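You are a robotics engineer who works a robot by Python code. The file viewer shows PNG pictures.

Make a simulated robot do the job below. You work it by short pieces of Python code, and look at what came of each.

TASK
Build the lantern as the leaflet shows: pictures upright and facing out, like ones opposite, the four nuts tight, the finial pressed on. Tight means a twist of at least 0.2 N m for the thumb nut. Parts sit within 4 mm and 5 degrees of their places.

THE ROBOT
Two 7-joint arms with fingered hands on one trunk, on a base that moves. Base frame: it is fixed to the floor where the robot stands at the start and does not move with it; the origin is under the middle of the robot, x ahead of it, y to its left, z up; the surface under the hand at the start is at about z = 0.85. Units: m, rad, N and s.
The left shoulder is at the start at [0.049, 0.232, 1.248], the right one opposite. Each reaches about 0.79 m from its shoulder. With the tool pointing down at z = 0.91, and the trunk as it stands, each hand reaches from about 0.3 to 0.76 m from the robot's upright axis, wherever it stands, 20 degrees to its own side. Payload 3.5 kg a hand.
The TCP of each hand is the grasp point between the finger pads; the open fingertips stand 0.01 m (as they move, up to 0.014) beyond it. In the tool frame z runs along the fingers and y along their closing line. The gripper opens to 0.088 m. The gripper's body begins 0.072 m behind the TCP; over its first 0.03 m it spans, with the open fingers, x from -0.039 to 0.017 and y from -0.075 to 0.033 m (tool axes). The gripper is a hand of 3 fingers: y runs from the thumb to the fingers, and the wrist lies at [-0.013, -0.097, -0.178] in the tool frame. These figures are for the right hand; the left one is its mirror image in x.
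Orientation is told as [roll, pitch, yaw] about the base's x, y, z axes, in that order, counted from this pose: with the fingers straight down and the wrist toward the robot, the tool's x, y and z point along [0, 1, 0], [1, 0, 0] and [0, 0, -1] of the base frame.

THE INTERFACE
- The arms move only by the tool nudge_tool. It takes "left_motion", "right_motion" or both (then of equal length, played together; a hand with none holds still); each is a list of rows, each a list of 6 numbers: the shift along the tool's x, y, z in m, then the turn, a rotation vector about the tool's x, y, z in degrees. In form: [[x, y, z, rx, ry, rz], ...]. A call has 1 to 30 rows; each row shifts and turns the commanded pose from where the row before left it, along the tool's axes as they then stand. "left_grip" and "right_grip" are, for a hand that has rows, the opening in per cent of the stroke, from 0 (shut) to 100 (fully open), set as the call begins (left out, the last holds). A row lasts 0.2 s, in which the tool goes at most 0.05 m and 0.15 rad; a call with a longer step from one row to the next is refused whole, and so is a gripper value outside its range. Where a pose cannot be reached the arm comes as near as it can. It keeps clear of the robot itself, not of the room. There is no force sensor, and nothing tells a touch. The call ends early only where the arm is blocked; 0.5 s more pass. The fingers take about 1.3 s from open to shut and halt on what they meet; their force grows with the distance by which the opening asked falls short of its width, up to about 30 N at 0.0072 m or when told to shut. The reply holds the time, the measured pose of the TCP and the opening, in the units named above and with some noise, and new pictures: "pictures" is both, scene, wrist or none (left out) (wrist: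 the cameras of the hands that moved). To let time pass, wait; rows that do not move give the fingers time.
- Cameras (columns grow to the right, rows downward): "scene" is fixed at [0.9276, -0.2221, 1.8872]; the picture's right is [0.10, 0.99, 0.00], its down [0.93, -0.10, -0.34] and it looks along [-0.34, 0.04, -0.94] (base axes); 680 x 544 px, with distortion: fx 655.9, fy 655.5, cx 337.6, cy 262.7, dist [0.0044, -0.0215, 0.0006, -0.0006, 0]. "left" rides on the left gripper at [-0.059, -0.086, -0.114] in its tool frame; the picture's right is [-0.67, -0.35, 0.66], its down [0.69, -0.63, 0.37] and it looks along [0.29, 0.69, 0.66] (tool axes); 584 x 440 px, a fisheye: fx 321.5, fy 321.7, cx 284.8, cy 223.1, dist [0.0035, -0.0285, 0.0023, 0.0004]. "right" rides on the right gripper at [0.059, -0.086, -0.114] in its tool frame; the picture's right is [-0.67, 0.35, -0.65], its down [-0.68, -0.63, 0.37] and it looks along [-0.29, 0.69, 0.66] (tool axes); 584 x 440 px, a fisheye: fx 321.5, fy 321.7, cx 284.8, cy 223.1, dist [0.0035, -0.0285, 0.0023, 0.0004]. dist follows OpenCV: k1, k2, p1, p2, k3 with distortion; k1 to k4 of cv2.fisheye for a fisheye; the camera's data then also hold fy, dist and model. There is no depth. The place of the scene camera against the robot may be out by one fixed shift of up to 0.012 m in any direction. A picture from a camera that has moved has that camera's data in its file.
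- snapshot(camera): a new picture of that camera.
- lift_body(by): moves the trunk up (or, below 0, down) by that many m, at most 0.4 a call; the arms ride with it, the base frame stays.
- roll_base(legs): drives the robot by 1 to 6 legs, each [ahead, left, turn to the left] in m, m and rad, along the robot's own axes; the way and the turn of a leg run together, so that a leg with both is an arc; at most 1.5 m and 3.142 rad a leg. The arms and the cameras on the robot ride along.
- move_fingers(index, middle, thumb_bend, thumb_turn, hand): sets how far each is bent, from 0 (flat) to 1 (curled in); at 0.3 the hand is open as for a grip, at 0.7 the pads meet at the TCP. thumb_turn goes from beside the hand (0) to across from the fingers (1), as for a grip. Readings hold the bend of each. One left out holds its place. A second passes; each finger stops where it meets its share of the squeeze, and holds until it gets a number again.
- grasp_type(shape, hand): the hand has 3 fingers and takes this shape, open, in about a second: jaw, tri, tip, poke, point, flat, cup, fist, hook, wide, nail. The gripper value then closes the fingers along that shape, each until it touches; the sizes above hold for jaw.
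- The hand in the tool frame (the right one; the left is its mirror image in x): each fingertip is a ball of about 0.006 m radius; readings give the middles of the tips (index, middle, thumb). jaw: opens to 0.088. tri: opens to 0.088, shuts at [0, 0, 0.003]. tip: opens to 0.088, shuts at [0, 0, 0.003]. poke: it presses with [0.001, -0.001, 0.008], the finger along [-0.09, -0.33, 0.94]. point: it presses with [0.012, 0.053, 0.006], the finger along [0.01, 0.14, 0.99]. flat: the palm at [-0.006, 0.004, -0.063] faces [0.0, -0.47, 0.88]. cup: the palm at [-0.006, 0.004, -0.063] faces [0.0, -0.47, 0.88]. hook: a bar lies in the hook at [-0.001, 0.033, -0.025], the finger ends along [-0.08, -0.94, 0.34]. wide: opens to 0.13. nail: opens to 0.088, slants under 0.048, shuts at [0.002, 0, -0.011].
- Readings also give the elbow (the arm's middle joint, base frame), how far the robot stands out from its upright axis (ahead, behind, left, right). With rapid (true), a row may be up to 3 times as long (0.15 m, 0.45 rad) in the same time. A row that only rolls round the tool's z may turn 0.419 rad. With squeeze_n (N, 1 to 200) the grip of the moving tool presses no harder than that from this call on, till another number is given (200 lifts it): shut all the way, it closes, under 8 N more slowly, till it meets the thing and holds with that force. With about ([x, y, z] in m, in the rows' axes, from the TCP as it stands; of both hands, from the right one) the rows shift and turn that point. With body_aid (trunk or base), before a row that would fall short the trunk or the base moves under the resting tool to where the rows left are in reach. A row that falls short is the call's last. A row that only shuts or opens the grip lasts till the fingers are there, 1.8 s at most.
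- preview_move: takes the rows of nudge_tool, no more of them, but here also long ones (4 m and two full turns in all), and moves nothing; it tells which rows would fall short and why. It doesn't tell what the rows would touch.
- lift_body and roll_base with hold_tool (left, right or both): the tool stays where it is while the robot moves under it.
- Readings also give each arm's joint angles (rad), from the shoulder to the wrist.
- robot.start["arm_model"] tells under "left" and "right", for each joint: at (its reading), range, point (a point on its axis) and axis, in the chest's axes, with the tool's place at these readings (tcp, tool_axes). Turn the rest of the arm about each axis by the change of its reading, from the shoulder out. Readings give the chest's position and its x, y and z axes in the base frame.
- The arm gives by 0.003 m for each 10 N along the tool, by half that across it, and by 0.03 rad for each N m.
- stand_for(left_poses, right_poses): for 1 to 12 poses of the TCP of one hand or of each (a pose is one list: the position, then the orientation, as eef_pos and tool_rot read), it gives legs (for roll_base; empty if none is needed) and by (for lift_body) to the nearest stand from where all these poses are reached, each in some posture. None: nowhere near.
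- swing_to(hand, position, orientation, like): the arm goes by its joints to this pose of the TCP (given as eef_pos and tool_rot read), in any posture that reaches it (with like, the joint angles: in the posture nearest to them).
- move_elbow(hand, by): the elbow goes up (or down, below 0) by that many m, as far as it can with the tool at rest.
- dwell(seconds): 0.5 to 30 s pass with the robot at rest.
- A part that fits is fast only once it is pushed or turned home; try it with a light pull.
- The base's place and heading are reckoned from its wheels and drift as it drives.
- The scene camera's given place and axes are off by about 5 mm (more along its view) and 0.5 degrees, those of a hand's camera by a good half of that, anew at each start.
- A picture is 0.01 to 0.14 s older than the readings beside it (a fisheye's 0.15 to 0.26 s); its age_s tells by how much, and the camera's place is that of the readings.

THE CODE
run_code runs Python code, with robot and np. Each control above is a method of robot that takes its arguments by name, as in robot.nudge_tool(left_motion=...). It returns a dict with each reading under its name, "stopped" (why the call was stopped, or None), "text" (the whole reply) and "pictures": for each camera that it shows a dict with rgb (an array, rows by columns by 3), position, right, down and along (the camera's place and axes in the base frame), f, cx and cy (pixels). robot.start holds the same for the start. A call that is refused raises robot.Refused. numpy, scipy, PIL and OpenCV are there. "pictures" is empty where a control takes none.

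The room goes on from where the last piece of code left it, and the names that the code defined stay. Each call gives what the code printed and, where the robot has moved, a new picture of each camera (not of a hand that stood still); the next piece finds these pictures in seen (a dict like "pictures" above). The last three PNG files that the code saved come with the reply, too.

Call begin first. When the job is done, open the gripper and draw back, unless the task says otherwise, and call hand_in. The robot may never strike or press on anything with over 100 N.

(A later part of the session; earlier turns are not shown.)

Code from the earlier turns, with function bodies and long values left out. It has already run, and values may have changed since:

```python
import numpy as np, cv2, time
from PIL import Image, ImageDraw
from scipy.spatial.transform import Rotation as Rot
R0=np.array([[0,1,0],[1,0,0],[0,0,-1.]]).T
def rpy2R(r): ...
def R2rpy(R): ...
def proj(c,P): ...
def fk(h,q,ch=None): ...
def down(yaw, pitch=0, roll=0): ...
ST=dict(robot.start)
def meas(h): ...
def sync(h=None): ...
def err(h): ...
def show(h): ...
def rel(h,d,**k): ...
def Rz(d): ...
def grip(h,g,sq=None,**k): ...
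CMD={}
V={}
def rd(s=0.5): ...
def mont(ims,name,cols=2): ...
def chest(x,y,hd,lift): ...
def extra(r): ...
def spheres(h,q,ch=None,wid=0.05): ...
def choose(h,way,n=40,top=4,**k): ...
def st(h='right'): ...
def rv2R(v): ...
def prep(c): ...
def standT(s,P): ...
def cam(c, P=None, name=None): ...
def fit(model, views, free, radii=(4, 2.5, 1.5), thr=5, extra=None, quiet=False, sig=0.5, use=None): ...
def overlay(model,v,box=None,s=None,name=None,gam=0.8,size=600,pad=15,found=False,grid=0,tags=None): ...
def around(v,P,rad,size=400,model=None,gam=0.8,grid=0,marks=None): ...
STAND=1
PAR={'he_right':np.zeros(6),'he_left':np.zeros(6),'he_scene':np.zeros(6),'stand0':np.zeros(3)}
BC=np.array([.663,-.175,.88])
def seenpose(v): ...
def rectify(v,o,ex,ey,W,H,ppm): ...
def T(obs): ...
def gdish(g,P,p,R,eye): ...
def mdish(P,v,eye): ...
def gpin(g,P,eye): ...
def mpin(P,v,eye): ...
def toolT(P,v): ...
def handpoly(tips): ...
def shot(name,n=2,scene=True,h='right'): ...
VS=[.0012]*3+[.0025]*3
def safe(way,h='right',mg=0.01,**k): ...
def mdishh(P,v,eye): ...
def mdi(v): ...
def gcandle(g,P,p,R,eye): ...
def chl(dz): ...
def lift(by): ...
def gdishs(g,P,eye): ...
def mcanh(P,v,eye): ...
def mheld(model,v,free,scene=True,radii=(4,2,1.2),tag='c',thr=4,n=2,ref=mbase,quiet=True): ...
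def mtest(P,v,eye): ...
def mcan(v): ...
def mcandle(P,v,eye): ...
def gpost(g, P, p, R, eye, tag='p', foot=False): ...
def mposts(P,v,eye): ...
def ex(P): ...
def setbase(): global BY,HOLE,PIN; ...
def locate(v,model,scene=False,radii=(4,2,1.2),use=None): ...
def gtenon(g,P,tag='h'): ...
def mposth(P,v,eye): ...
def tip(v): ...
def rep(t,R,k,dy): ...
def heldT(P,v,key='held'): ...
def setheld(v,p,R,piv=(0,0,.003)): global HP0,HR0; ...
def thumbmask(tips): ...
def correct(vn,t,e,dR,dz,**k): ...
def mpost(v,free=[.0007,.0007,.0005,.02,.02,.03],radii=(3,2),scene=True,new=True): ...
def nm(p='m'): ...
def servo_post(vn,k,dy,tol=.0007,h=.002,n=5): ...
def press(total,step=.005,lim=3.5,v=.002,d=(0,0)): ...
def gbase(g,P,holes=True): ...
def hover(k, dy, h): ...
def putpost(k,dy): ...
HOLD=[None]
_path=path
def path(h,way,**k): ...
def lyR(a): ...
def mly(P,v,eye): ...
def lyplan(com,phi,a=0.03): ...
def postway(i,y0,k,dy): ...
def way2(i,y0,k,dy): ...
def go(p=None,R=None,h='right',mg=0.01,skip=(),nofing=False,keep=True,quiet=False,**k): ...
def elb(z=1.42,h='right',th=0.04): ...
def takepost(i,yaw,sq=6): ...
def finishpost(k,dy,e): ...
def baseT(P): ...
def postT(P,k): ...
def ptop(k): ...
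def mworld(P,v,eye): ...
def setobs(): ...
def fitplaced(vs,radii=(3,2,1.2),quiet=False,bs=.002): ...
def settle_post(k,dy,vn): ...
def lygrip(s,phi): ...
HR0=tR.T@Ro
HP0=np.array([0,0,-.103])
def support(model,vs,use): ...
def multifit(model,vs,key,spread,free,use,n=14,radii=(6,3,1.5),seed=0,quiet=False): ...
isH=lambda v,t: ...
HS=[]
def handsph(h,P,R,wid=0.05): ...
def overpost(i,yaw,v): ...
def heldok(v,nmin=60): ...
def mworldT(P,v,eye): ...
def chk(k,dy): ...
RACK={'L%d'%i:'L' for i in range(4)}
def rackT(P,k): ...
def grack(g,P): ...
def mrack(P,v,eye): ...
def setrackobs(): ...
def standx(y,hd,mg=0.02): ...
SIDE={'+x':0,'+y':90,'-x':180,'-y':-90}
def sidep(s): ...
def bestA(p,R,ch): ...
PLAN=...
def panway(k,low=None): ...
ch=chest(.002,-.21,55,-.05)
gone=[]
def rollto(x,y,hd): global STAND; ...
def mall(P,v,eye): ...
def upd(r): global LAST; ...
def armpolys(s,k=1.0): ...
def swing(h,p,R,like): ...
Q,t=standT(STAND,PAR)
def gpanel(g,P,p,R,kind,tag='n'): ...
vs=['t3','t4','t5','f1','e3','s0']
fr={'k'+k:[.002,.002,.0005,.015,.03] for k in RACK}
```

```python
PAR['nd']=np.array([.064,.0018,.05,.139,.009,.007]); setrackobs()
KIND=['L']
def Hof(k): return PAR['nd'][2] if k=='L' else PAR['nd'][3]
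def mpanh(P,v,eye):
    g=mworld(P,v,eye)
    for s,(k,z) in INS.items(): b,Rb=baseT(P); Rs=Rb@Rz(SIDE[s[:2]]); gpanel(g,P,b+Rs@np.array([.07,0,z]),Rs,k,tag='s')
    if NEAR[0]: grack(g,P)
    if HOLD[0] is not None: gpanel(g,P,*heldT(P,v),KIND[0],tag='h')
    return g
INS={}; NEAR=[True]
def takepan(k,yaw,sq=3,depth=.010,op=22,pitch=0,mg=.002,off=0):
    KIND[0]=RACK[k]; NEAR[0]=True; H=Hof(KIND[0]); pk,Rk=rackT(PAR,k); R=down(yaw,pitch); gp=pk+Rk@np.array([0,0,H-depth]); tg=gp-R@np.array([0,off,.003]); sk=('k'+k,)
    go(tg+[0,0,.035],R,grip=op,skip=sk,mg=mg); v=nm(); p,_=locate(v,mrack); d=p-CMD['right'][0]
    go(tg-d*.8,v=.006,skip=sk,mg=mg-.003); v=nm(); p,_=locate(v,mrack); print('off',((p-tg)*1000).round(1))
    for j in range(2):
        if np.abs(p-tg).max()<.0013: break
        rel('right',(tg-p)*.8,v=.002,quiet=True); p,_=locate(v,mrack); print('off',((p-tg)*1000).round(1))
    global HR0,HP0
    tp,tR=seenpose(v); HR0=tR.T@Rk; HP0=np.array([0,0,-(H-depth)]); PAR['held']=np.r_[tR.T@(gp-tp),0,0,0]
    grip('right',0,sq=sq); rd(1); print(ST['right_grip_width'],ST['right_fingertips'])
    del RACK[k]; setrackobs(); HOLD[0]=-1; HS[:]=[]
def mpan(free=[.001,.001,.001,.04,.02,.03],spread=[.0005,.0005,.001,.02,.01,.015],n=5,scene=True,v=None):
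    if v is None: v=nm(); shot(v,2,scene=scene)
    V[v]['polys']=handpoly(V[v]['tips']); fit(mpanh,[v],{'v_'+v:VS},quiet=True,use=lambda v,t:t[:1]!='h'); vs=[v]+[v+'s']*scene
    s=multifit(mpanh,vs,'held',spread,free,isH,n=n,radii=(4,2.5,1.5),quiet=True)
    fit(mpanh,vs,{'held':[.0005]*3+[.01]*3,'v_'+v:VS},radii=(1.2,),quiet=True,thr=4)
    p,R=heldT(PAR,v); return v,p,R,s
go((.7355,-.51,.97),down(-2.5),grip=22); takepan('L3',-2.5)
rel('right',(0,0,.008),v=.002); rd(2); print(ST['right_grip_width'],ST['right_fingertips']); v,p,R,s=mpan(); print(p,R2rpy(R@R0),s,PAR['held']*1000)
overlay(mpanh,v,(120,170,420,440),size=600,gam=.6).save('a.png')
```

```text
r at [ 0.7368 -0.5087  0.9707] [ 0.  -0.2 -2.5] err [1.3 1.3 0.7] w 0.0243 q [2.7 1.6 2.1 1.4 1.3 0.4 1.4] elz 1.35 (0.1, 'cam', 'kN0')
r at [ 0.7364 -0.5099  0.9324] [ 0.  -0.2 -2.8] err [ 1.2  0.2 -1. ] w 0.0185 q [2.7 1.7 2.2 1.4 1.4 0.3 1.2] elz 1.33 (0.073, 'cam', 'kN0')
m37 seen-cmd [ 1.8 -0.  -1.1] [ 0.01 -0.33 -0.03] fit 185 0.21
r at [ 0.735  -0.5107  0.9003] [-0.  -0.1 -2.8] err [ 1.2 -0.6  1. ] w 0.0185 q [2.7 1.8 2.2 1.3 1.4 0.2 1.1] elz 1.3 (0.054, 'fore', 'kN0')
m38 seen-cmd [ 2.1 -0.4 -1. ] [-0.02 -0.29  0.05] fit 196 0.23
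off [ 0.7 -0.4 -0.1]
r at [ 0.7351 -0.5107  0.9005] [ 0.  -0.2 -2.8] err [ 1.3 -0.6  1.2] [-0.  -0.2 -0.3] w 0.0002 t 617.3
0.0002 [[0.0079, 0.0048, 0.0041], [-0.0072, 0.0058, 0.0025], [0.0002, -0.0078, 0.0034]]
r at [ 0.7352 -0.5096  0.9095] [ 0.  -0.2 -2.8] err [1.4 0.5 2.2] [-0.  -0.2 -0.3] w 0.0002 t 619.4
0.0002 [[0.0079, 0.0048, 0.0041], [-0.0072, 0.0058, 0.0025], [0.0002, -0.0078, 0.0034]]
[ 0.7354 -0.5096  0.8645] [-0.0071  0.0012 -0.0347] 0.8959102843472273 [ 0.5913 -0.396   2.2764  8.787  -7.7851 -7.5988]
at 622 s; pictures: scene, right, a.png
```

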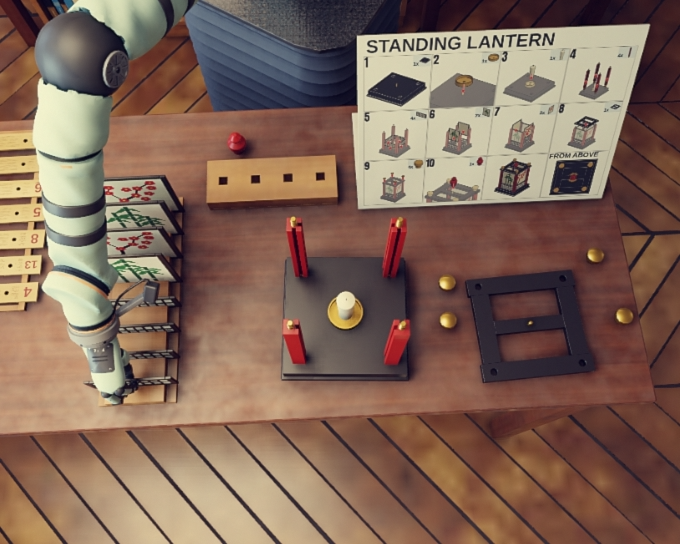

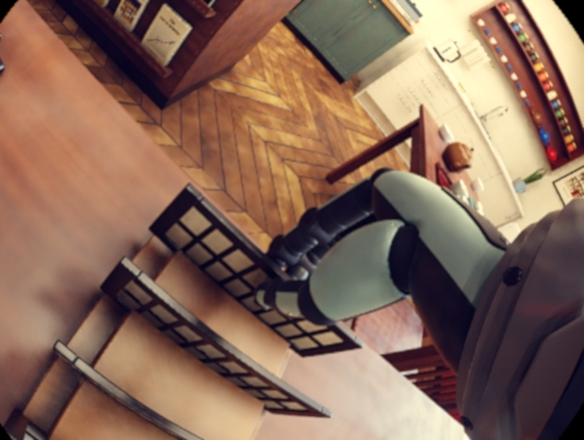

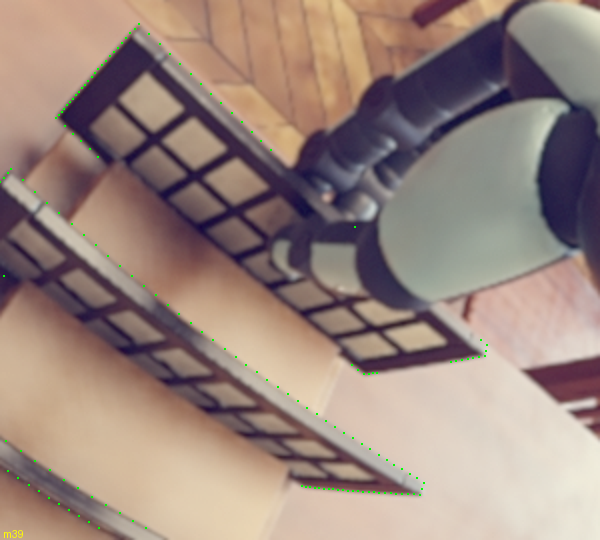

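```python
def gap(): t=np.array(ST['right_fingertips']); return (t[0,1]+t[1,1])/2-t[2,1]
def path(h,way,**k):
    r=_path(h,way,**k)
    if h=='right' and HOLD[0] is not None and k.get('grip') is None:
        if (HOLD[0]>0 and ST['right_grip_width']<HOLD[0]) or gap()<.006: raise RuntimeError('grip lost? %s %s'%(ST['right_grip_width'],ST['right_fingertips']))
    return r
def mpan(free=[.001,.001,.001,.04,.02,.03],spread=[.0005,.0005,.001,.02,.01,.015],n=5,scene=True,v=None):
    if v is None: v=nm(); shot(v,2,scene=scene)
    V[v]['polys']=handpoly(V[v]['tips']); fit(mpanh,[v],{'v_'+v:VS},quiet=True,use=lambda v,t:t[:1]!='h'); vs=[v]+[v+'s']*scene
    V[v]['polys']=thumbmask(V[v]['tips'])
    s=multifit(mpanh,vs,'held',spread,free,isH,n=n,radii=(4,2.5,1.5),quiet=True)
    fit(mpanh,vs,{'held':[.0005]*3+[.01]*3,'v_'+v:VS},radii=(1.2,),quiet=True,thr=4)
    p,R=heldT(PAR,v); return v,p,R,s
SP={'+x':('+-','++'),'+y':('++','-+'),'-x':('-+','--'),'-y':('--','+-')}
def slot(s):
    # middle of the line between the two post tops, and axes (x out, y along, z up)
    a,b=[ptop(k) for k in SP[s]]; y=(b-a)*[1,1,0]; y/=np.linalg.norm(y); z=np.array([0,0,1.]); m=(a+b)/2; m[2]=PAR['base'][2]+.1905
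    return m,np.array([np.cross(y,z),y,z]).T
def prep_(s,p,R,txt=''):
    m,Rs=slot(s); hw=PAR['nd'][0]; sg=np.sign(R[:,1]@Rs[:,1]); Rw=Rs@Rz(0 if sg>0 else 180)
    c=[Rs.T@(p+k*sg*hw*R[:,1]-m) for k in(-1,1)]; a=np.degrees(Rs.T@Rot.from_matrix(R@Rw.T).as_rotvec())
    print('corners (out,along,up)',(c[0]*1000+[0,64,0]).round(1),(c[1]*1000-[0,64,0]).round(1),'turn',a.round(1),txt); return Rs.T@(p-m),Rw@R.T,np.array(c)
def panhover(s,h,flip=False):
    m,Rs=slot(s); Ro=rv2R(PAR['held'][3:])@HR0; R=(Rs@Rz(180) if flip else Rs)@Ro.T; return m+[0,0,h]-R@(PAR['held'][:3]+Ro@HP0),R
def heldsph():
    Ro=rv2R(PAR['held'][3:])@HR0; o=PAR['held'][:3]+Ro@HP0; H=Hof(KIND[0]); HS[:]=[(o+Ro@np.array([0,y,z]),.004) for y in np.linspace(-.06,.06,9) for z in(0.004,H/2,H)]
rel('right',(0,0,.025),v=.004,quiet=True); heldsph(); go(CMD['right'][0]+[0,0,.1],v=.015); lift(.07); NEAR[0]=False
go((.73,-.36,1.16),v=.02); elb(); go(*panhover('+x',.03),v=.02,mg=.002); v,p,R,s=mpan(spread=[.0005,.0005,.001,.04,.02,.02],n=8); e,dR,c=prep_('+x',p,R,s); print(PAR['held']*1000)
m,Rs=slot('+x'); mont([around(v,m+[0,0,.03],.1,600,mpanh),around(v+'s',m+[0,0,.03],.1,600,mpanh)],'a.png')
```

```text
r at [ 0.7331 -0.5097  1.0333] [ 0.  -0.2 -2.8] err [-0.7  0.4  1. ] w 0.0002 q [2.6 1.4 2.  1.5 1.2 0.6 1.5] elz 1.39 (0.096, 'held', 'kL2')
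lift None {} [-0.0074, -0.2122, 1.2676]
r at [ 0.7309 -0.3603  1.1639] [ 0.  -0.2 -2.8] err [ 0.9 -0.3  3.9] w 0.0002 q [2.1 0.8 2.  1.7 1.5 1.  1.6] elz 1.45 (0.05, 'held', 'P+-')
r at [ 0.7284 -0.1855  1.1501] [ 0.6 -0.2 -6.2] err [1.9 0.6 2. ] w 0.0002 q [2.  0.3 2.1 1.7 1.4 0.9 2.2] elz 1.4 (0.018, 'held', 'P+-')
corners (out,along,up) [-4.  -0.5 33.1] [-2.  -0.6 31.1] turn [-0.9  5.3 -0.9] 0.34498237779811747
[  0.5768   0.1011   3.085  107.4787 -22.0909   4.5534]
at 635 s; pictures: scene, right, left, a.png
```

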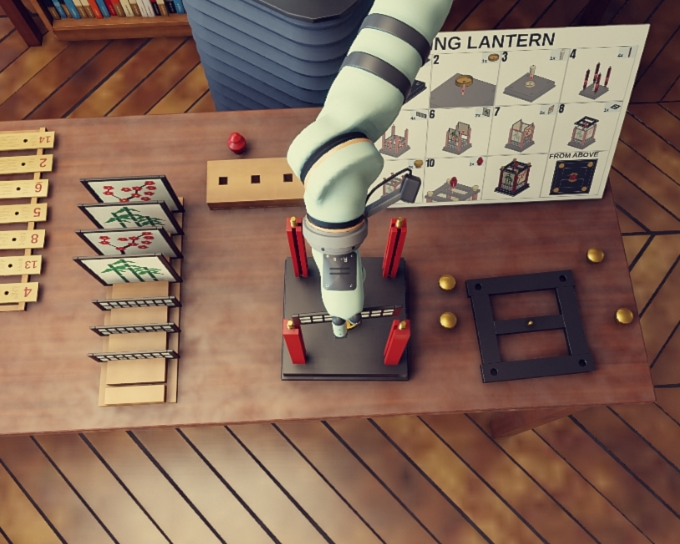

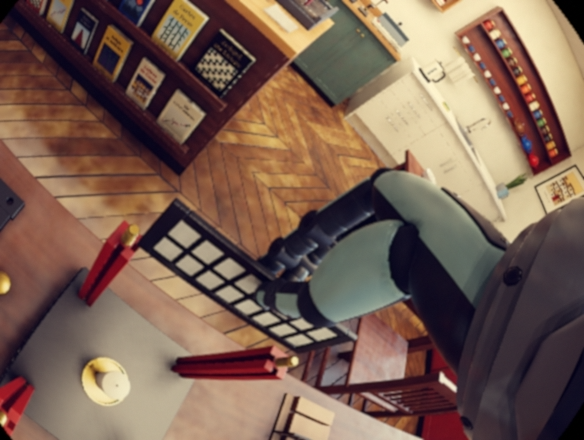

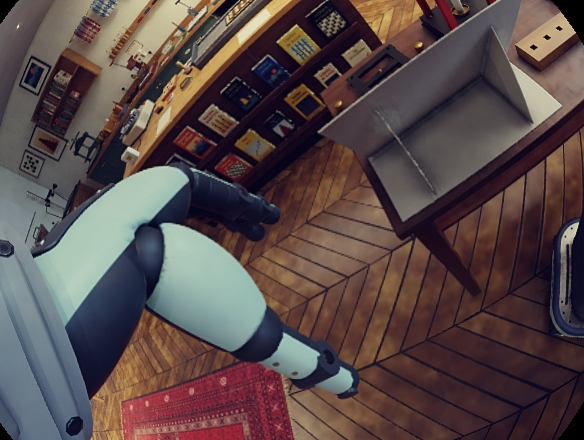

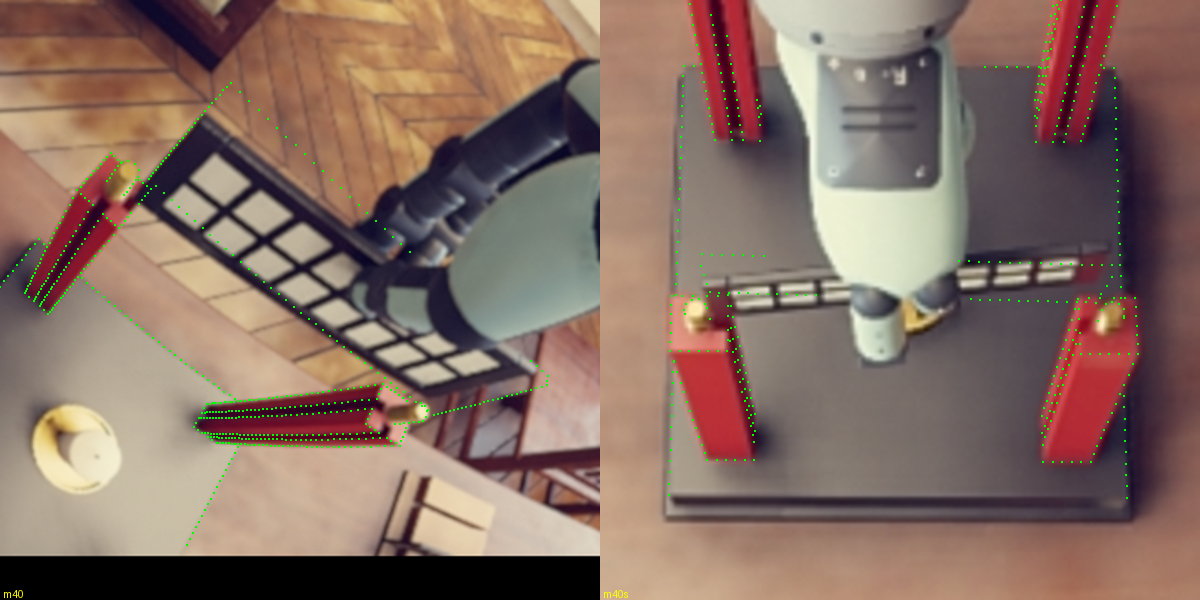

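```python
print(ST['right_fingertips'],ST['right_bend'])
PAR['held']=np.array([.0006,-.0004,.0023,0,0,-.1])
v,p,R,s=mpan(spread=[.0005,.0005,.001,.05,.03,.04],free=[.001,.001,.001,.08,.04,.06],n=14,v=v); e,dR,c=prep_('+x',p,R,s); print(PAR['held']*1000)
im=rectify(v,p+R@np.array([-.0018,.07,.056]),-R[:,1],-R[:,2],840,372,6000); im=Image.fromarray((255*(im/255.)**.6).astype(np.uint8)); d=ImageDraw.Draw(im)
for y in range(-60,61,10): d.line([(420+6*y,0),(420+6*y,12)],fill=(0,255,255)); d.text((420+6*y,14),str(y),fill=(0,255,255))
for z in range(0,51,10): d.line([(0,336-6*z),(12,336-6*z)],fill=(0,255,255)); d.text((14,330-6*z),str(z),fill=(0,255,255))
mont([im,around(v+'s',m+[0,0,.03],.1,450,mpanh)],'a.png')
```

```text
[[0.0081, 0.0044, 0.004], [-0.0073, 0.0071, 0.0028], [0.0002, -0.0076, 0.0028]] [0.68, 0.69, 0.69, 1.0]
corners (out,along,up) [ 4.4  0.  33.3] [-7.4 -0.5 33.5] turn [-0.   3.1  5.3] 0.6283186896728902
[   0.4054    0.038     1.6902   68.4667   -6.6068 -104.7306]
at 635 s; pictures: a.png
```

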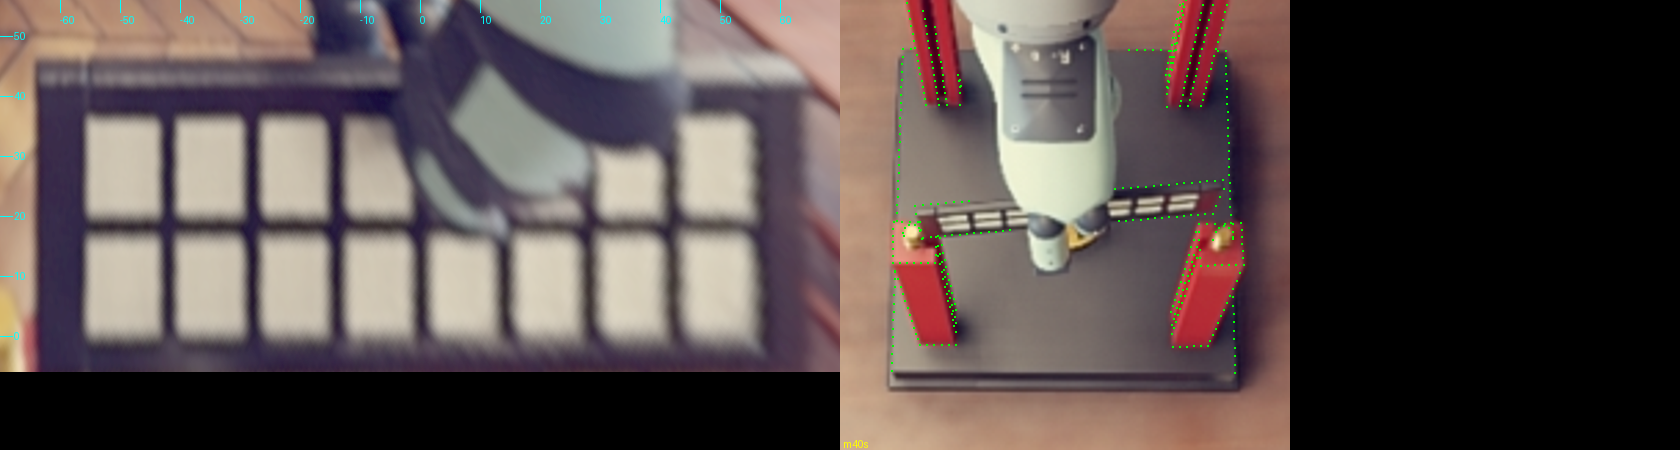

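```python
_gp=gpanel
def gpanel(g,P,p,R,kind,tag='n'):
    _gp(g,P,p,R,kind,tag)
    if kind=='L' and tag in('h','s'):
        ht=P['nd'][1]*.6; w=P['lw']
        for s in(-1,1):
            for k in(-1,1): g.seg((s*ht,k*w[0],w[1]),(s*ht,k*w[0],w[2]),(s,0,0),tag=tag+'i')
            for j in range(8):
                y=-.049+.014*j
                for z in(w[1],w[2]): g.seg((s*ht,y-.004,z),(s*ht,y+.004,z),(s,0,0),tag=tag+'i')
    return g
PAR['lw']=np.array([.056,.006,.044])
PAR['held']=np.array([.0004,0,.008,.03,0,-.1])
v,p,R,s=mpan(spread=[.0005,.001,.003,.06,.02,.02],free=[.001,.002,.004,.1,.04,.06],n=16,v=v); e,dR,c=prep_('+x',p,R,s); print(PAR['held']*1000)
mont([around(v,m+[0,0,.05],.085,600,mpanh),around(v+'s',m+[0,0,.03],.09,600,mpanh)],'a.png')
```

```text
corners (out,along,up) [ 3.  -0.1 27.4] [-9.6 -0.7 28.8] turn [0.3 7.5 5.7] 0.7323466704673198
[   0.181     1.2628    7.2373  146.4671   -2.1224 -110.8055]
at 635 s; pictures: a.png
```

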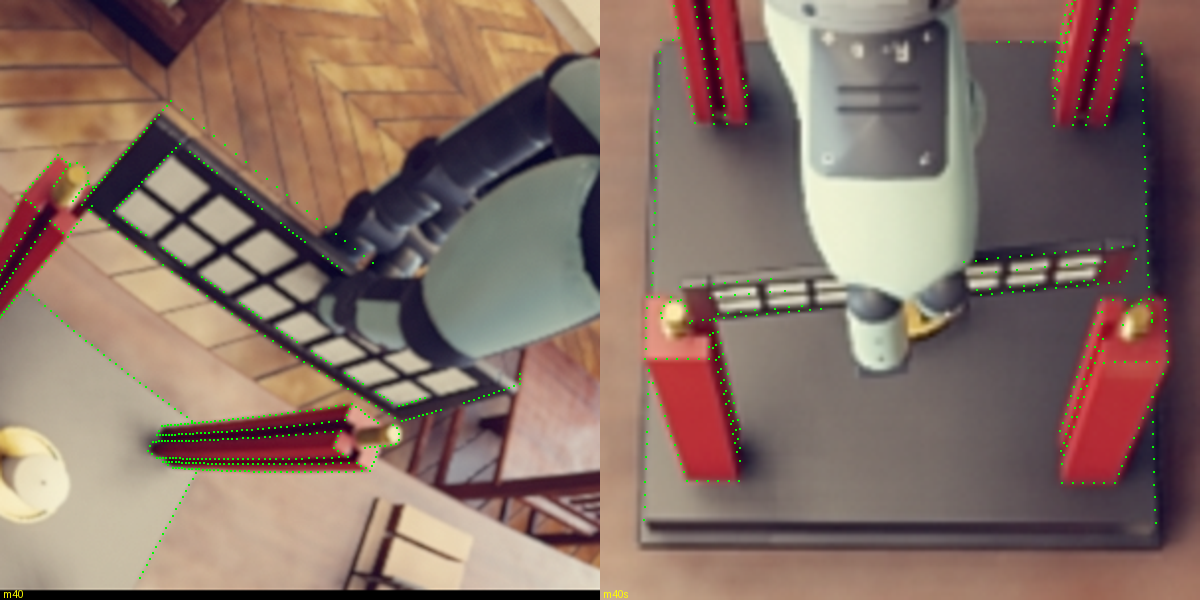

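```python
import inspect
print(HR0.round(3),HP0,PAR['held'].round(4),PAR['nd'],PAR['lw'])
v=nm(); shot(v,3,scene=True); print(v)
from PIL import Image
im=V[v]['rgb'] if 'rgb' in V[v] else None
print(V[v].keys())
Image.fromarray(np.clip(im,0,255).astype(np.uint8)).resize((1168,880),Image.LANCZOS).save('a.png')
print(ST['right_fingertips'],ST['right_bend'])
```

```text
[[ 0.001  1.    -0.   ]
 [ 1.    -0.001 -0.002]
 [-0.002 -0.    -1.   ]] [ 0.    0.   -0.04] [ 0.0002  0.0013  0.0072  0.1465 -0.0021 -0.1108] [0.064  0.0018 0.05   0.139  0.009  0.007 ] [0.056 0.006 0.044]
m41
dict_keys(['position', 'right', 'down', 'along', 'f', 'cx', 'cy', 'fy', 'dist', 'model', 'age_s', 'rgb', 'cam', 'tp', 'tR', 'q', 'tips', 'base', 'tcps', 'hand', 'polys', 'R0', 'p0', 'stand'])
[[0.0081, 0.0044, 0.004], [-0.0073, 0.0071, 0.0028], [0.0002, -0.0076, 0.0028]] [0.68, 0.69, 0.69, 1.0]
at 635 s; pictures: scene, a.png
```

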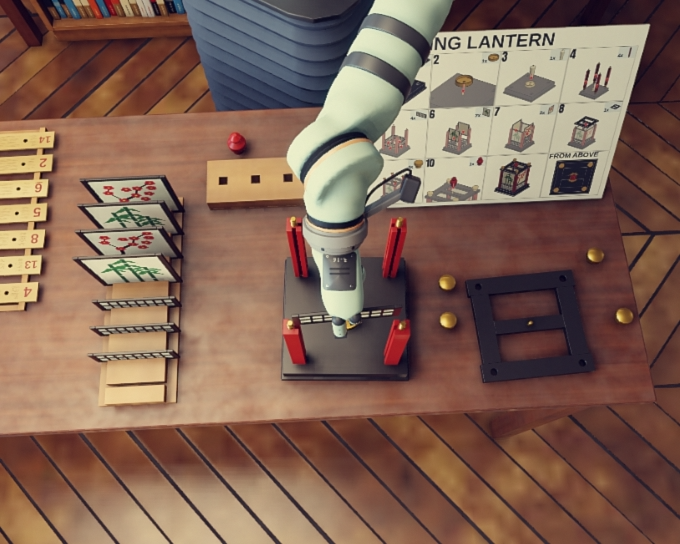

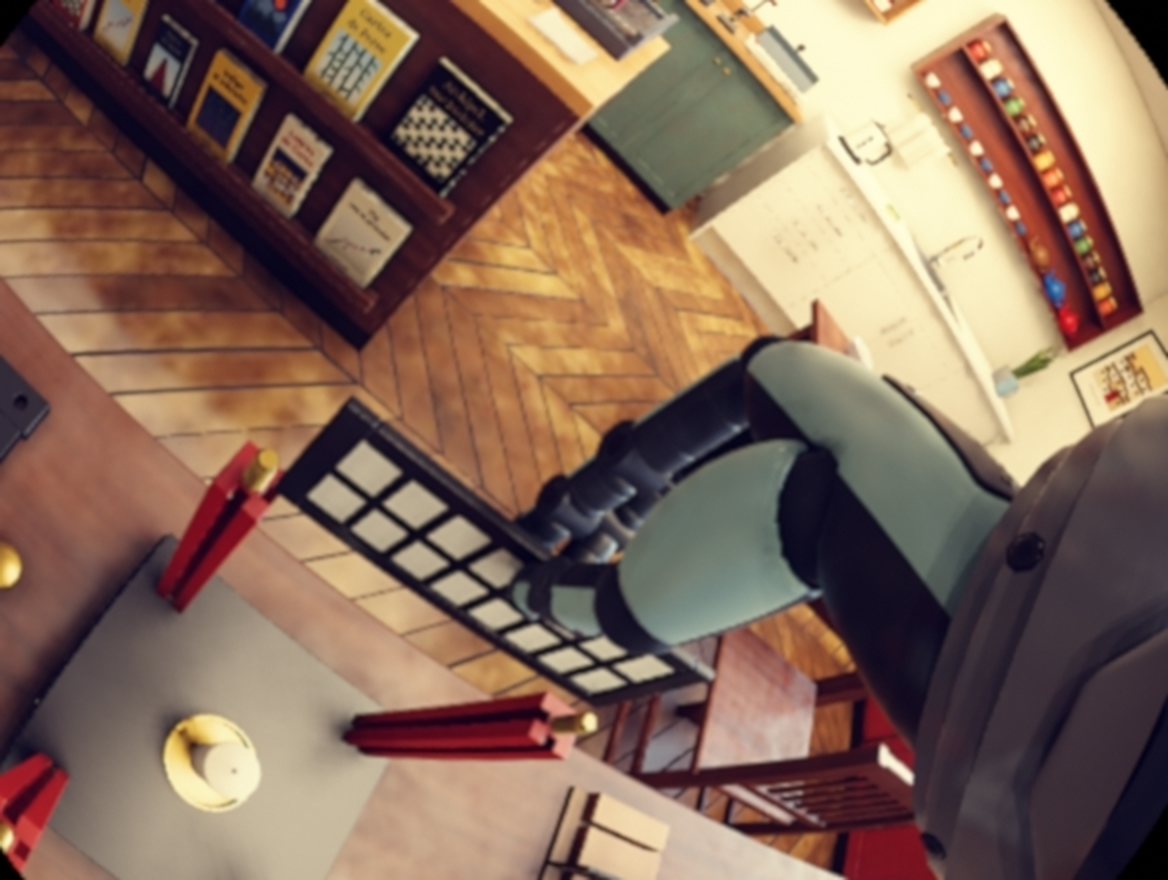

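```python
V[v]['polys']=handpoly(V[v]['tips']); fit(mpanh,[v],{'v_'+v:VS},quiet=True,use=lambda v,t:t[:1]!='h')
V[v]['polys']=thumbmask(V[v]['tips'])
a=overlay(mpanh,v,box=(125,185,375,365),s=5,name='a.png')
im=np.clip(V[v]['rgb'],0,255).astype(np.uint8)
g=(np.clip(im[185:365,125:375]/255.,0,1)**0.55*255).astype(np.uint8)
Image.fromarray(g).resize((1250,900),Image.LANCZOS).save('b.png')
```

```text
at 635 s; pictures: a.png, b.png
```

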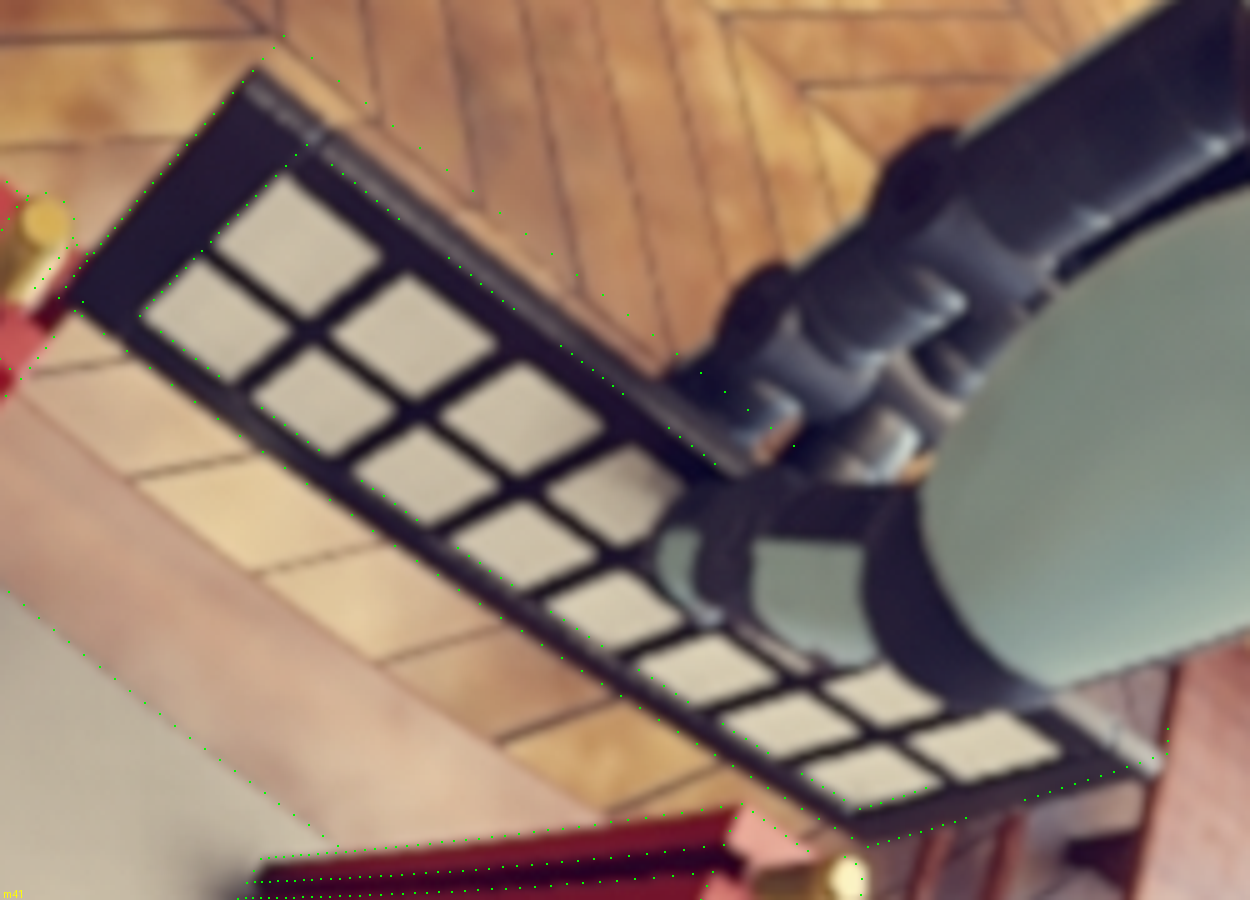

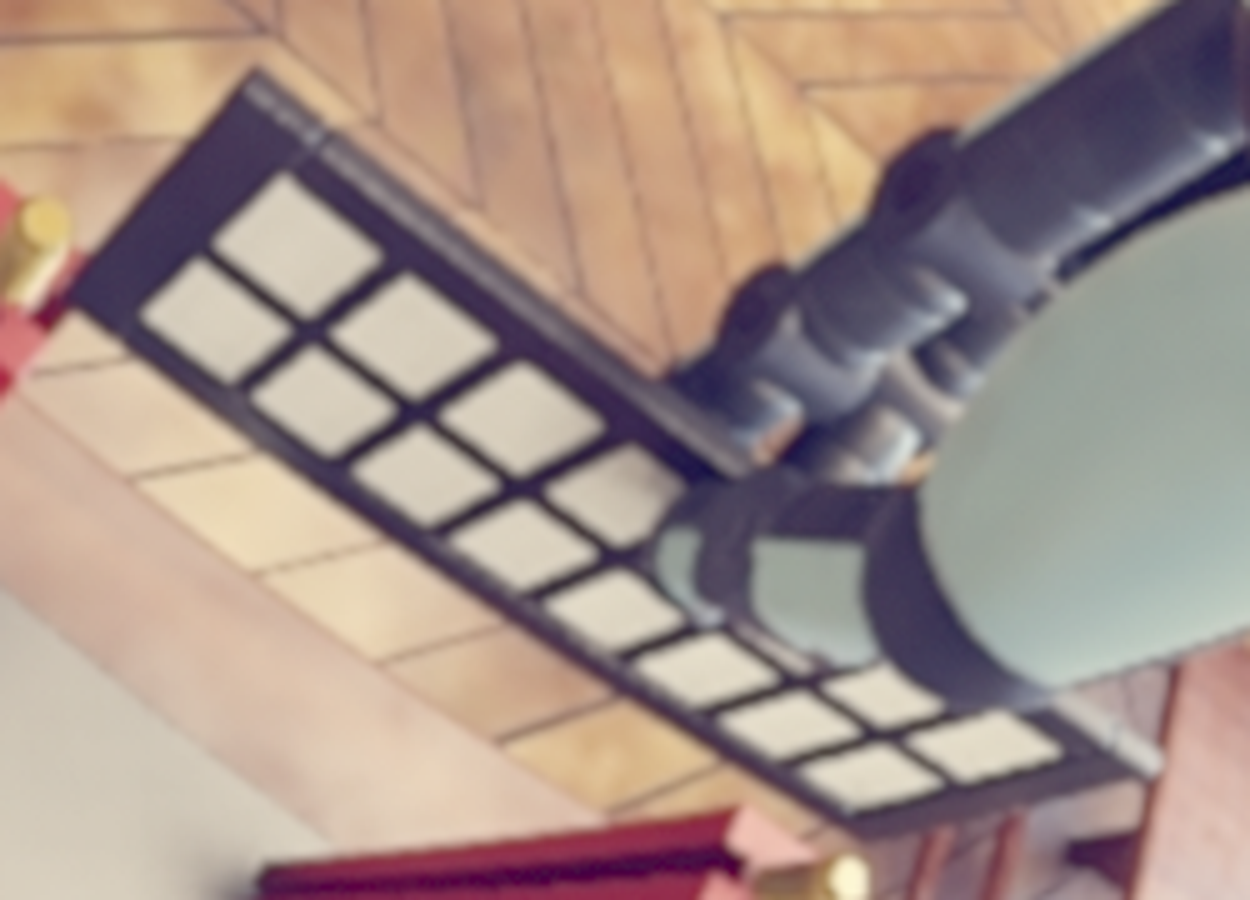

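```python
from scipy.optimize import least_squares
def U(X,Y): return np.array([X/5+125-.5,Y/5+185-.5])
c=cam(v)
p,R=heldT(PAR,v); print(p,R.round(3)); print('eye in panel',R.T@(c['position']-p))
def res(x):
    P=dict(PAR); P['held']=x[:6]; p,R=heldT(P,v); hw=.064; H=x[6]; ht=.0018; pit=x[7]; wi=x[8]; r0=x[9]
    sx=np.sign((R.T@(c['position']-p))[0]); sy=np.sign(R[1,1])
    pts=[((-sx*ht,sy*hw,H),(257,66)),((sx*ht,sy*hw,H),(243,88)),((sx*ht,sy*hw,0),(72,305)),((sx*ht,-sy*hw,0),(862,843)),((sx*ht,-sy*hw,H),(1150,775)),((-sx*ht,-sy*hw,H),(1165,765))]
    for k,uv in zip(range(3,-4,-1),[(310,330),(412,408),(517,487),(617,557),(715,625),(805,682),(890,735)]): pts.append(((sx*.001,sy*k*pit,H/2),uv))
    pts+=[((sx*.001,sy*wi,H-r0),(285,172)),((sx*.001,sy*wi,r0),(140,317)),((sx*.001,-sy*wi,H-r0),(1062,750)),((sx*.001,-sy*wi,r0),(850,812))]
    return np.r_[np.concatenate([proj(c,p+R@np.array(a))-U(*b) for a,b in pts]),(x[6]-.05)/HS_]
for HS_ in(1e-5,1e-1):
    s=least_squares(res,np.r_[PAR['held'],.05,.014,.055,.006],x_scale=[.001]*3+[.02]*3+[.001]*4)
    print((s.x*1000).round(1),np.abs(s.fun).mean().round(2),s.fun.round(1))
```

```text
[ 0.7229 -0.1856  1.1039] [[ 0.991  0.003  0.131]
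 [-0.001  1.    -0.012]
 [-0.131  0.011  0.991]]
eye in panel [-0.1009  0.0729  0.1514]
[ -0.2  -0.1  10.2  65.8 -19.5 -94.8  50.   14.3  55.7   6.3] 0.63 [ 0.5 -0.2 -0.5  0.4 -1.1 -1.   0.4  0.7  0.4  0.8 -1.9 -2.4 -0.7 -0.3  0.4  0.3  0.3 -0.2  0.3  0.1 -0.4 -0.3 -0.5  0.4 -0.8  0.8  0.2  0.2  1.2
  0.5  1.4  1.   0.9 -0.6  0. ]
[ -0.3   0.   11.5  54.7 -23.8 -92.1  51.3  14.3  55.8   6.6] 0.6 [ 0.6 -0.2 -0.4  0.4 -0.8 -0.7 -0.1  0.5  0.8  0.9 -1.4 -2.3 -0.8 -0.3  0.2  0.3  0.1 -0.3  0.1 -0.  -0.5 -0.4 -0.6  0.3 -0.9  0.8  0.   0.2  1.3
  0.5  1.6  1.1  0.8 -0.8  0. ]
at 635 s; pictures: none, as the robot has not moved
```

```python
EYE=[np.zeros(3)]
PAR['lw']=np.array([.0143,.0015,.0063,.0015,.0005])  # pitch, half bar, rail, half middle bar, half paper
def gpanel(g,P,p,R,kind,tag='n'):
    _gp(g,P,p,R,kind,tag)
    if kind=='L' and tag in('h','s'):
        ht=P['nd'][1]; pit,hb,r0,hm,hp=P['lw']; H=P['nd'][2]; e=R.T@(EYE[0]-p); s=np.sign(e[0])
        for j in range(8):
            y0=(j-4)*pit+hb; y1=(j-3)*pit-hb
            for z0,z1 in((r0,H/2-hm),(H/2+hm,H-r0)):
                xa=ht if e[1]<y0 else hp; xb=ht if e[1]>y1 else hp; xc=ht if e[2]<z0 else hp; xd=ht if e[2]>z1 else hp
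                g.seg((s*xa,y0,z0+.003),(s*xa,y0,z1-.004),(s,0,0),tag=tag+'i'); g.seg((s*xb,y1,z0+.003),(s*xb,y1,z1-.004),(s,0,0),tag=tag+'i')
                g.seg((s*xc,y0+.003,z0),(s*xc,y1-.003,z0),(s,0,0),tag=tag+'i'); g.seg((s*xd,y0+.003,z1),(s*xd,y1-.003,z1),(s,0,0),tag=tag+'i')
    return g
def mpanh(P,v,eye):
    EYE[0]=eye; g=mworld(P,v,eye)
    for s,(k,z) in INS.items(): b,Rb=baseT(P); Rs=Rb@Rz(SIDE[s[:2]]); gpanel(g,P,b+Rs@np.array([.07,0,z]),Rs,k,tag='s')
    if NEAR[0]: grack(g,P)
    if HOLD[0] is not None: gpanel(g,P,*heldT(P,v),KIND[0],tag='h')
    return g
PAR['held']=np.array([-.0002,-.0001,.0102,.0658,-.0195,-.0948])
V['m41']['polys']=thumbmask(V['m41']['tips'])
fit(mpanh,['m41'],{'held':[.002]*3+[.05]*3,'lw':[.0003,.0005,.001,.0005,.0003]},radii=(2.5,1.5,1.2),use=isH,thr=4)
print(PAR['held']*1000,PAR['lw']*1000,support(mpanh,['m41'],isH))
a=overlay(mpanh,'m41',box=(125,185,375,365),s=5,name='a.png')
h41=PAR['held'].copy()
```

```text
held [   0.3   -0.7    8.3   77.4   -5.9 -106.7] +- [0.1 0.2 0.2 4.8 2.9 2. ]
lw [14.   1.2  6.6  1.   1. ] +- [0.  0.1 0.2 0.1 0.2]
{'m41': (274, 0.11)}
[   0.3094   -0.7443    8.3387   77.4494   -5.8991 -106.6666] [14.0235  1.2063  6.6159  0.9893  0.9584] 0.8690590507334857
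at 635 s; pictures: a.png
```

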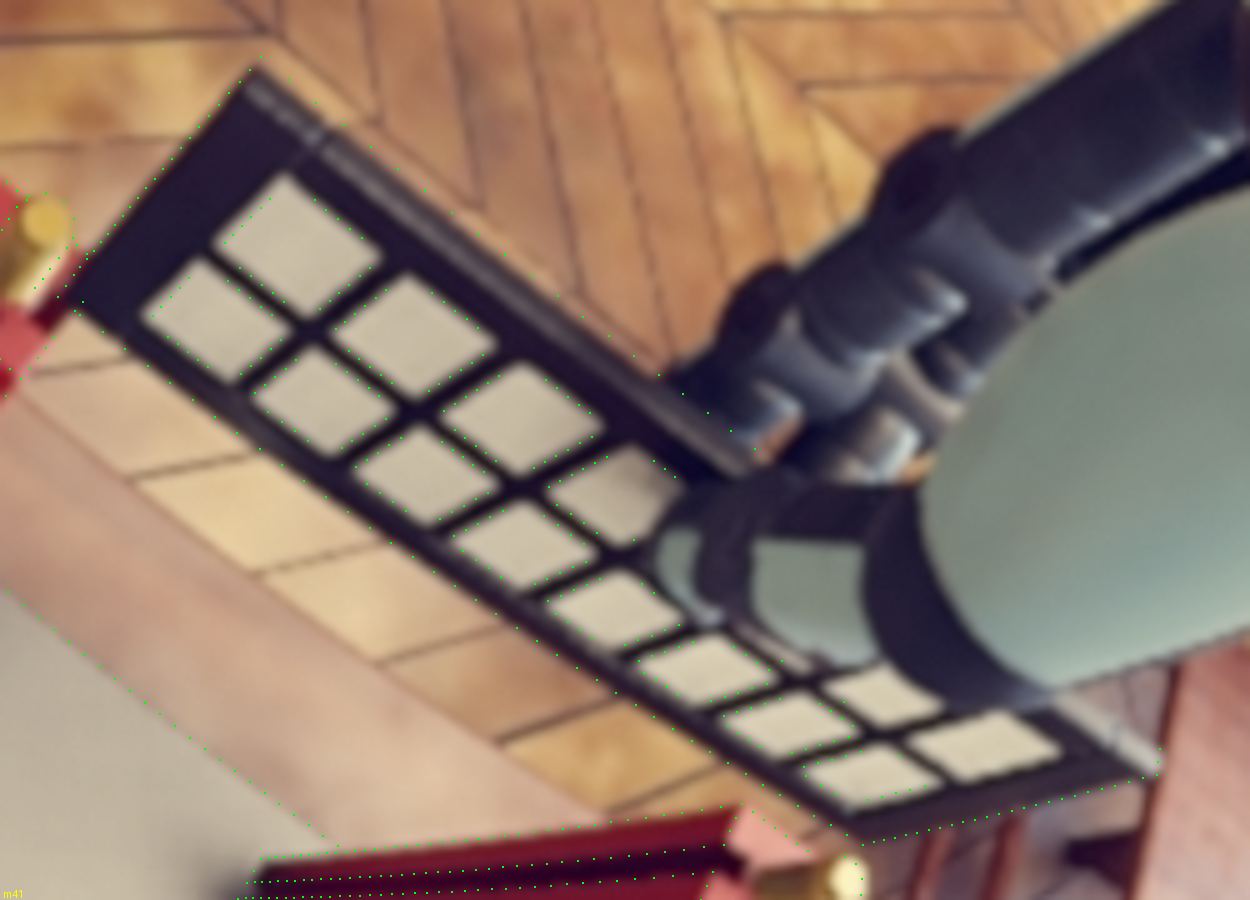

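```python
nd0=PAR['nd'].copy()
fit(mpanh,['m41','m41s'],{'held':[.002]*3+[.05]*3,'lw':[.0003,.0005,.001,.0005,.0003],'nd':[.0002,.0005,.0005,0,0,0],'v_m41':VS},radii=(2.5,1.5,1.2),thr=4)
print(PAR['nd'],support(mpanh,['m41'],isH)); h41=PAR['held'].copy()
a=overlay(mpanh,'m41',box=(125,185,375,365),s=4,name='a.png')
p,R=heldT(PAR,'m41'); prep_('+x',p,R)
V['m39']['polys']=thumbmask(V['m39']['tips'])
PAR['held']=np.array([0,0,.005,.02,0,-.04]); s=multifit(mpanh,['m39'],'held',[.0005,.001,.002,.03,.02,.04],[.001,.001,.002,.04,.02,.03],isH,n=12,radii=(4,2.5,1.5))
a=overlay(mpanh,'m39',box=(125,185,375,365),s=4,name='b.png')
PAR['held']=h41.copy()
```

```text
held [   0.3   -1.1    8.2   81.4   -3.4 -108.5] +- [0.1 0.1 0.3 3.9 2.4 1.5]
lw [14.   1.3  6.9  1.1  0.7] +- [0.  0.1 0.2 0.1 0.1]
nd [ 64.1   1.3  50.1 139.    9.    7. ] +- [0.1 0.1 0.4 0.  0.  0. ]
v_m41 [-0.5  0.2  0.3 -0.6 -2.9 -0.8] 
{'m41': (795, 0.19), 'm41s': (484, 0.23)}
[0.0641 0.0013 0.0501 0.139  0.009  0.007 ] 0.921951488238354
corners (out,along,up) [ 3.2  0.  26.4] [-9.3 -0.5 27.1] turn [0.2 3.8 5.6] 
0.773 [ 0.4 -0.8  1.7 12.2 -3.7 -7.4]
0.768 [ 0.4 -0.8  1.8 10.9 -3.7 -6.5]
0.654 [ 0.3 -0.3  2.6 37.5  2.5 -9.2]
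at 635 s; pictures: a.png, b.png
```

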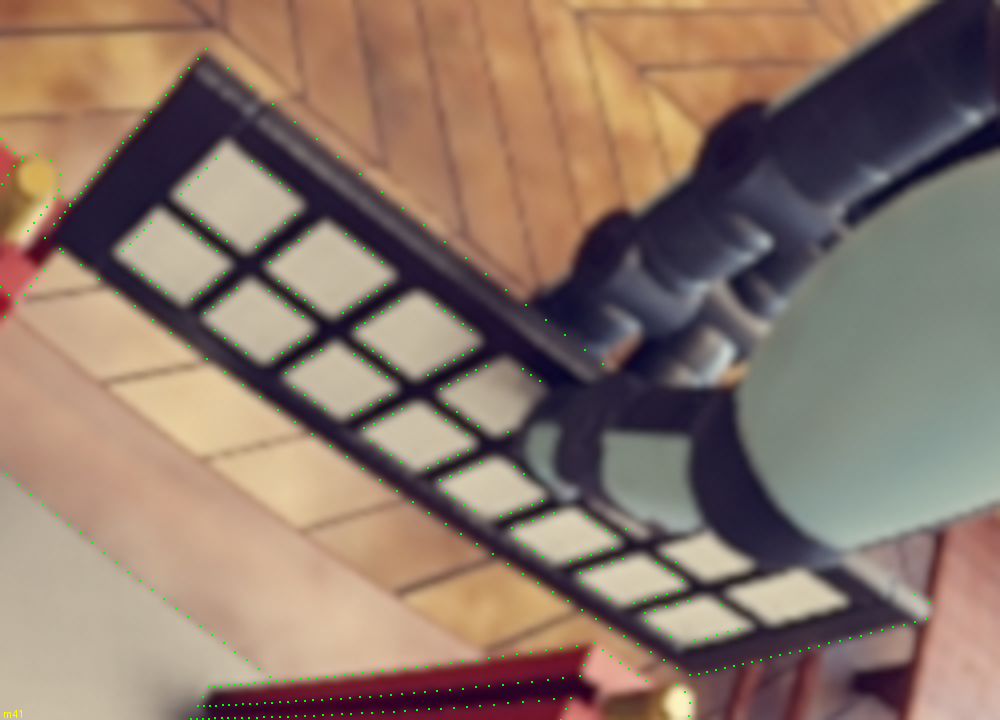

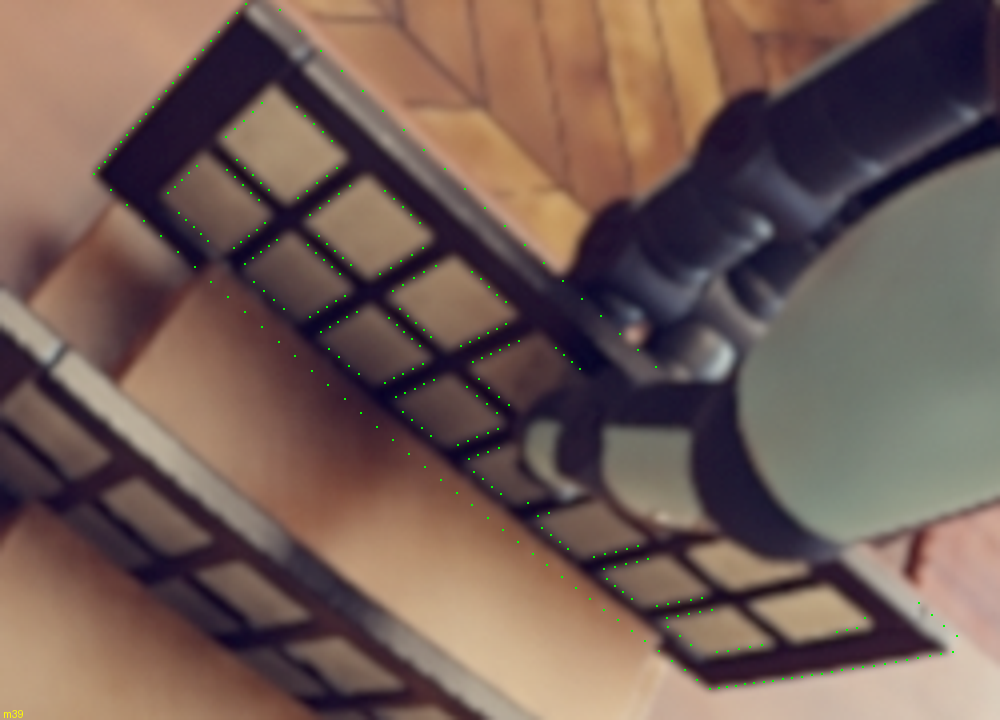

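```python
PAR['nd']=np.array([.064,.0014,.05,.139,.009,.007])
p,R=heldT(PAR,'m41'); e_,dR,c_=prep_('+x',p,R); m_,Rs=slot('+x')
t0=ST['t']
correct('m41',p,p-m_,dR,-(e_[2]-.004),v=.006,w=2,quiet=True)
v=nm(); shot(v,1,scene=False); print(t0,ST['t'],ST['right_fingertips'],err('right'))
_,p,R,s=mpan(free=[.001,.001,.002,.04,.02,.03],spread=[.0003,.0005,.0015,.02,.01,.02],n=6,scene=False,v=v)
print(s,(PAR['held']*1000).round(1)); e_,dR,c_=prep_('+x',p,R)
a=overlay(mpanh,v,box=(105,185,375,385),s=4,name='a.png')
```

```text
corners (out,along,up) [ 3.2  0.1 26.4] [-9.3 -0.5 27.1] turn [0.2 3.8 5.6] 
635.2 636.9 [[0.0081, 0.0044, 0.004], [-0.0073, 0.0071, 0.0028], [0.0002, -0.0076, 0.0028]] (array([ 2.4069, -0.8662,  1.1669]), array([-0.0972, -0.2445, -0.0159]))
0.8599766623730083 [   0.3   -1.2    8.    90.7   -2.7 -109.9]
corners (out,along,up) [1.2 0.7 3.8] [0.7 0.7 4. ] turn [0.1 0.4 0.3]
at 637 s; pictures: scene, right, a.png
```

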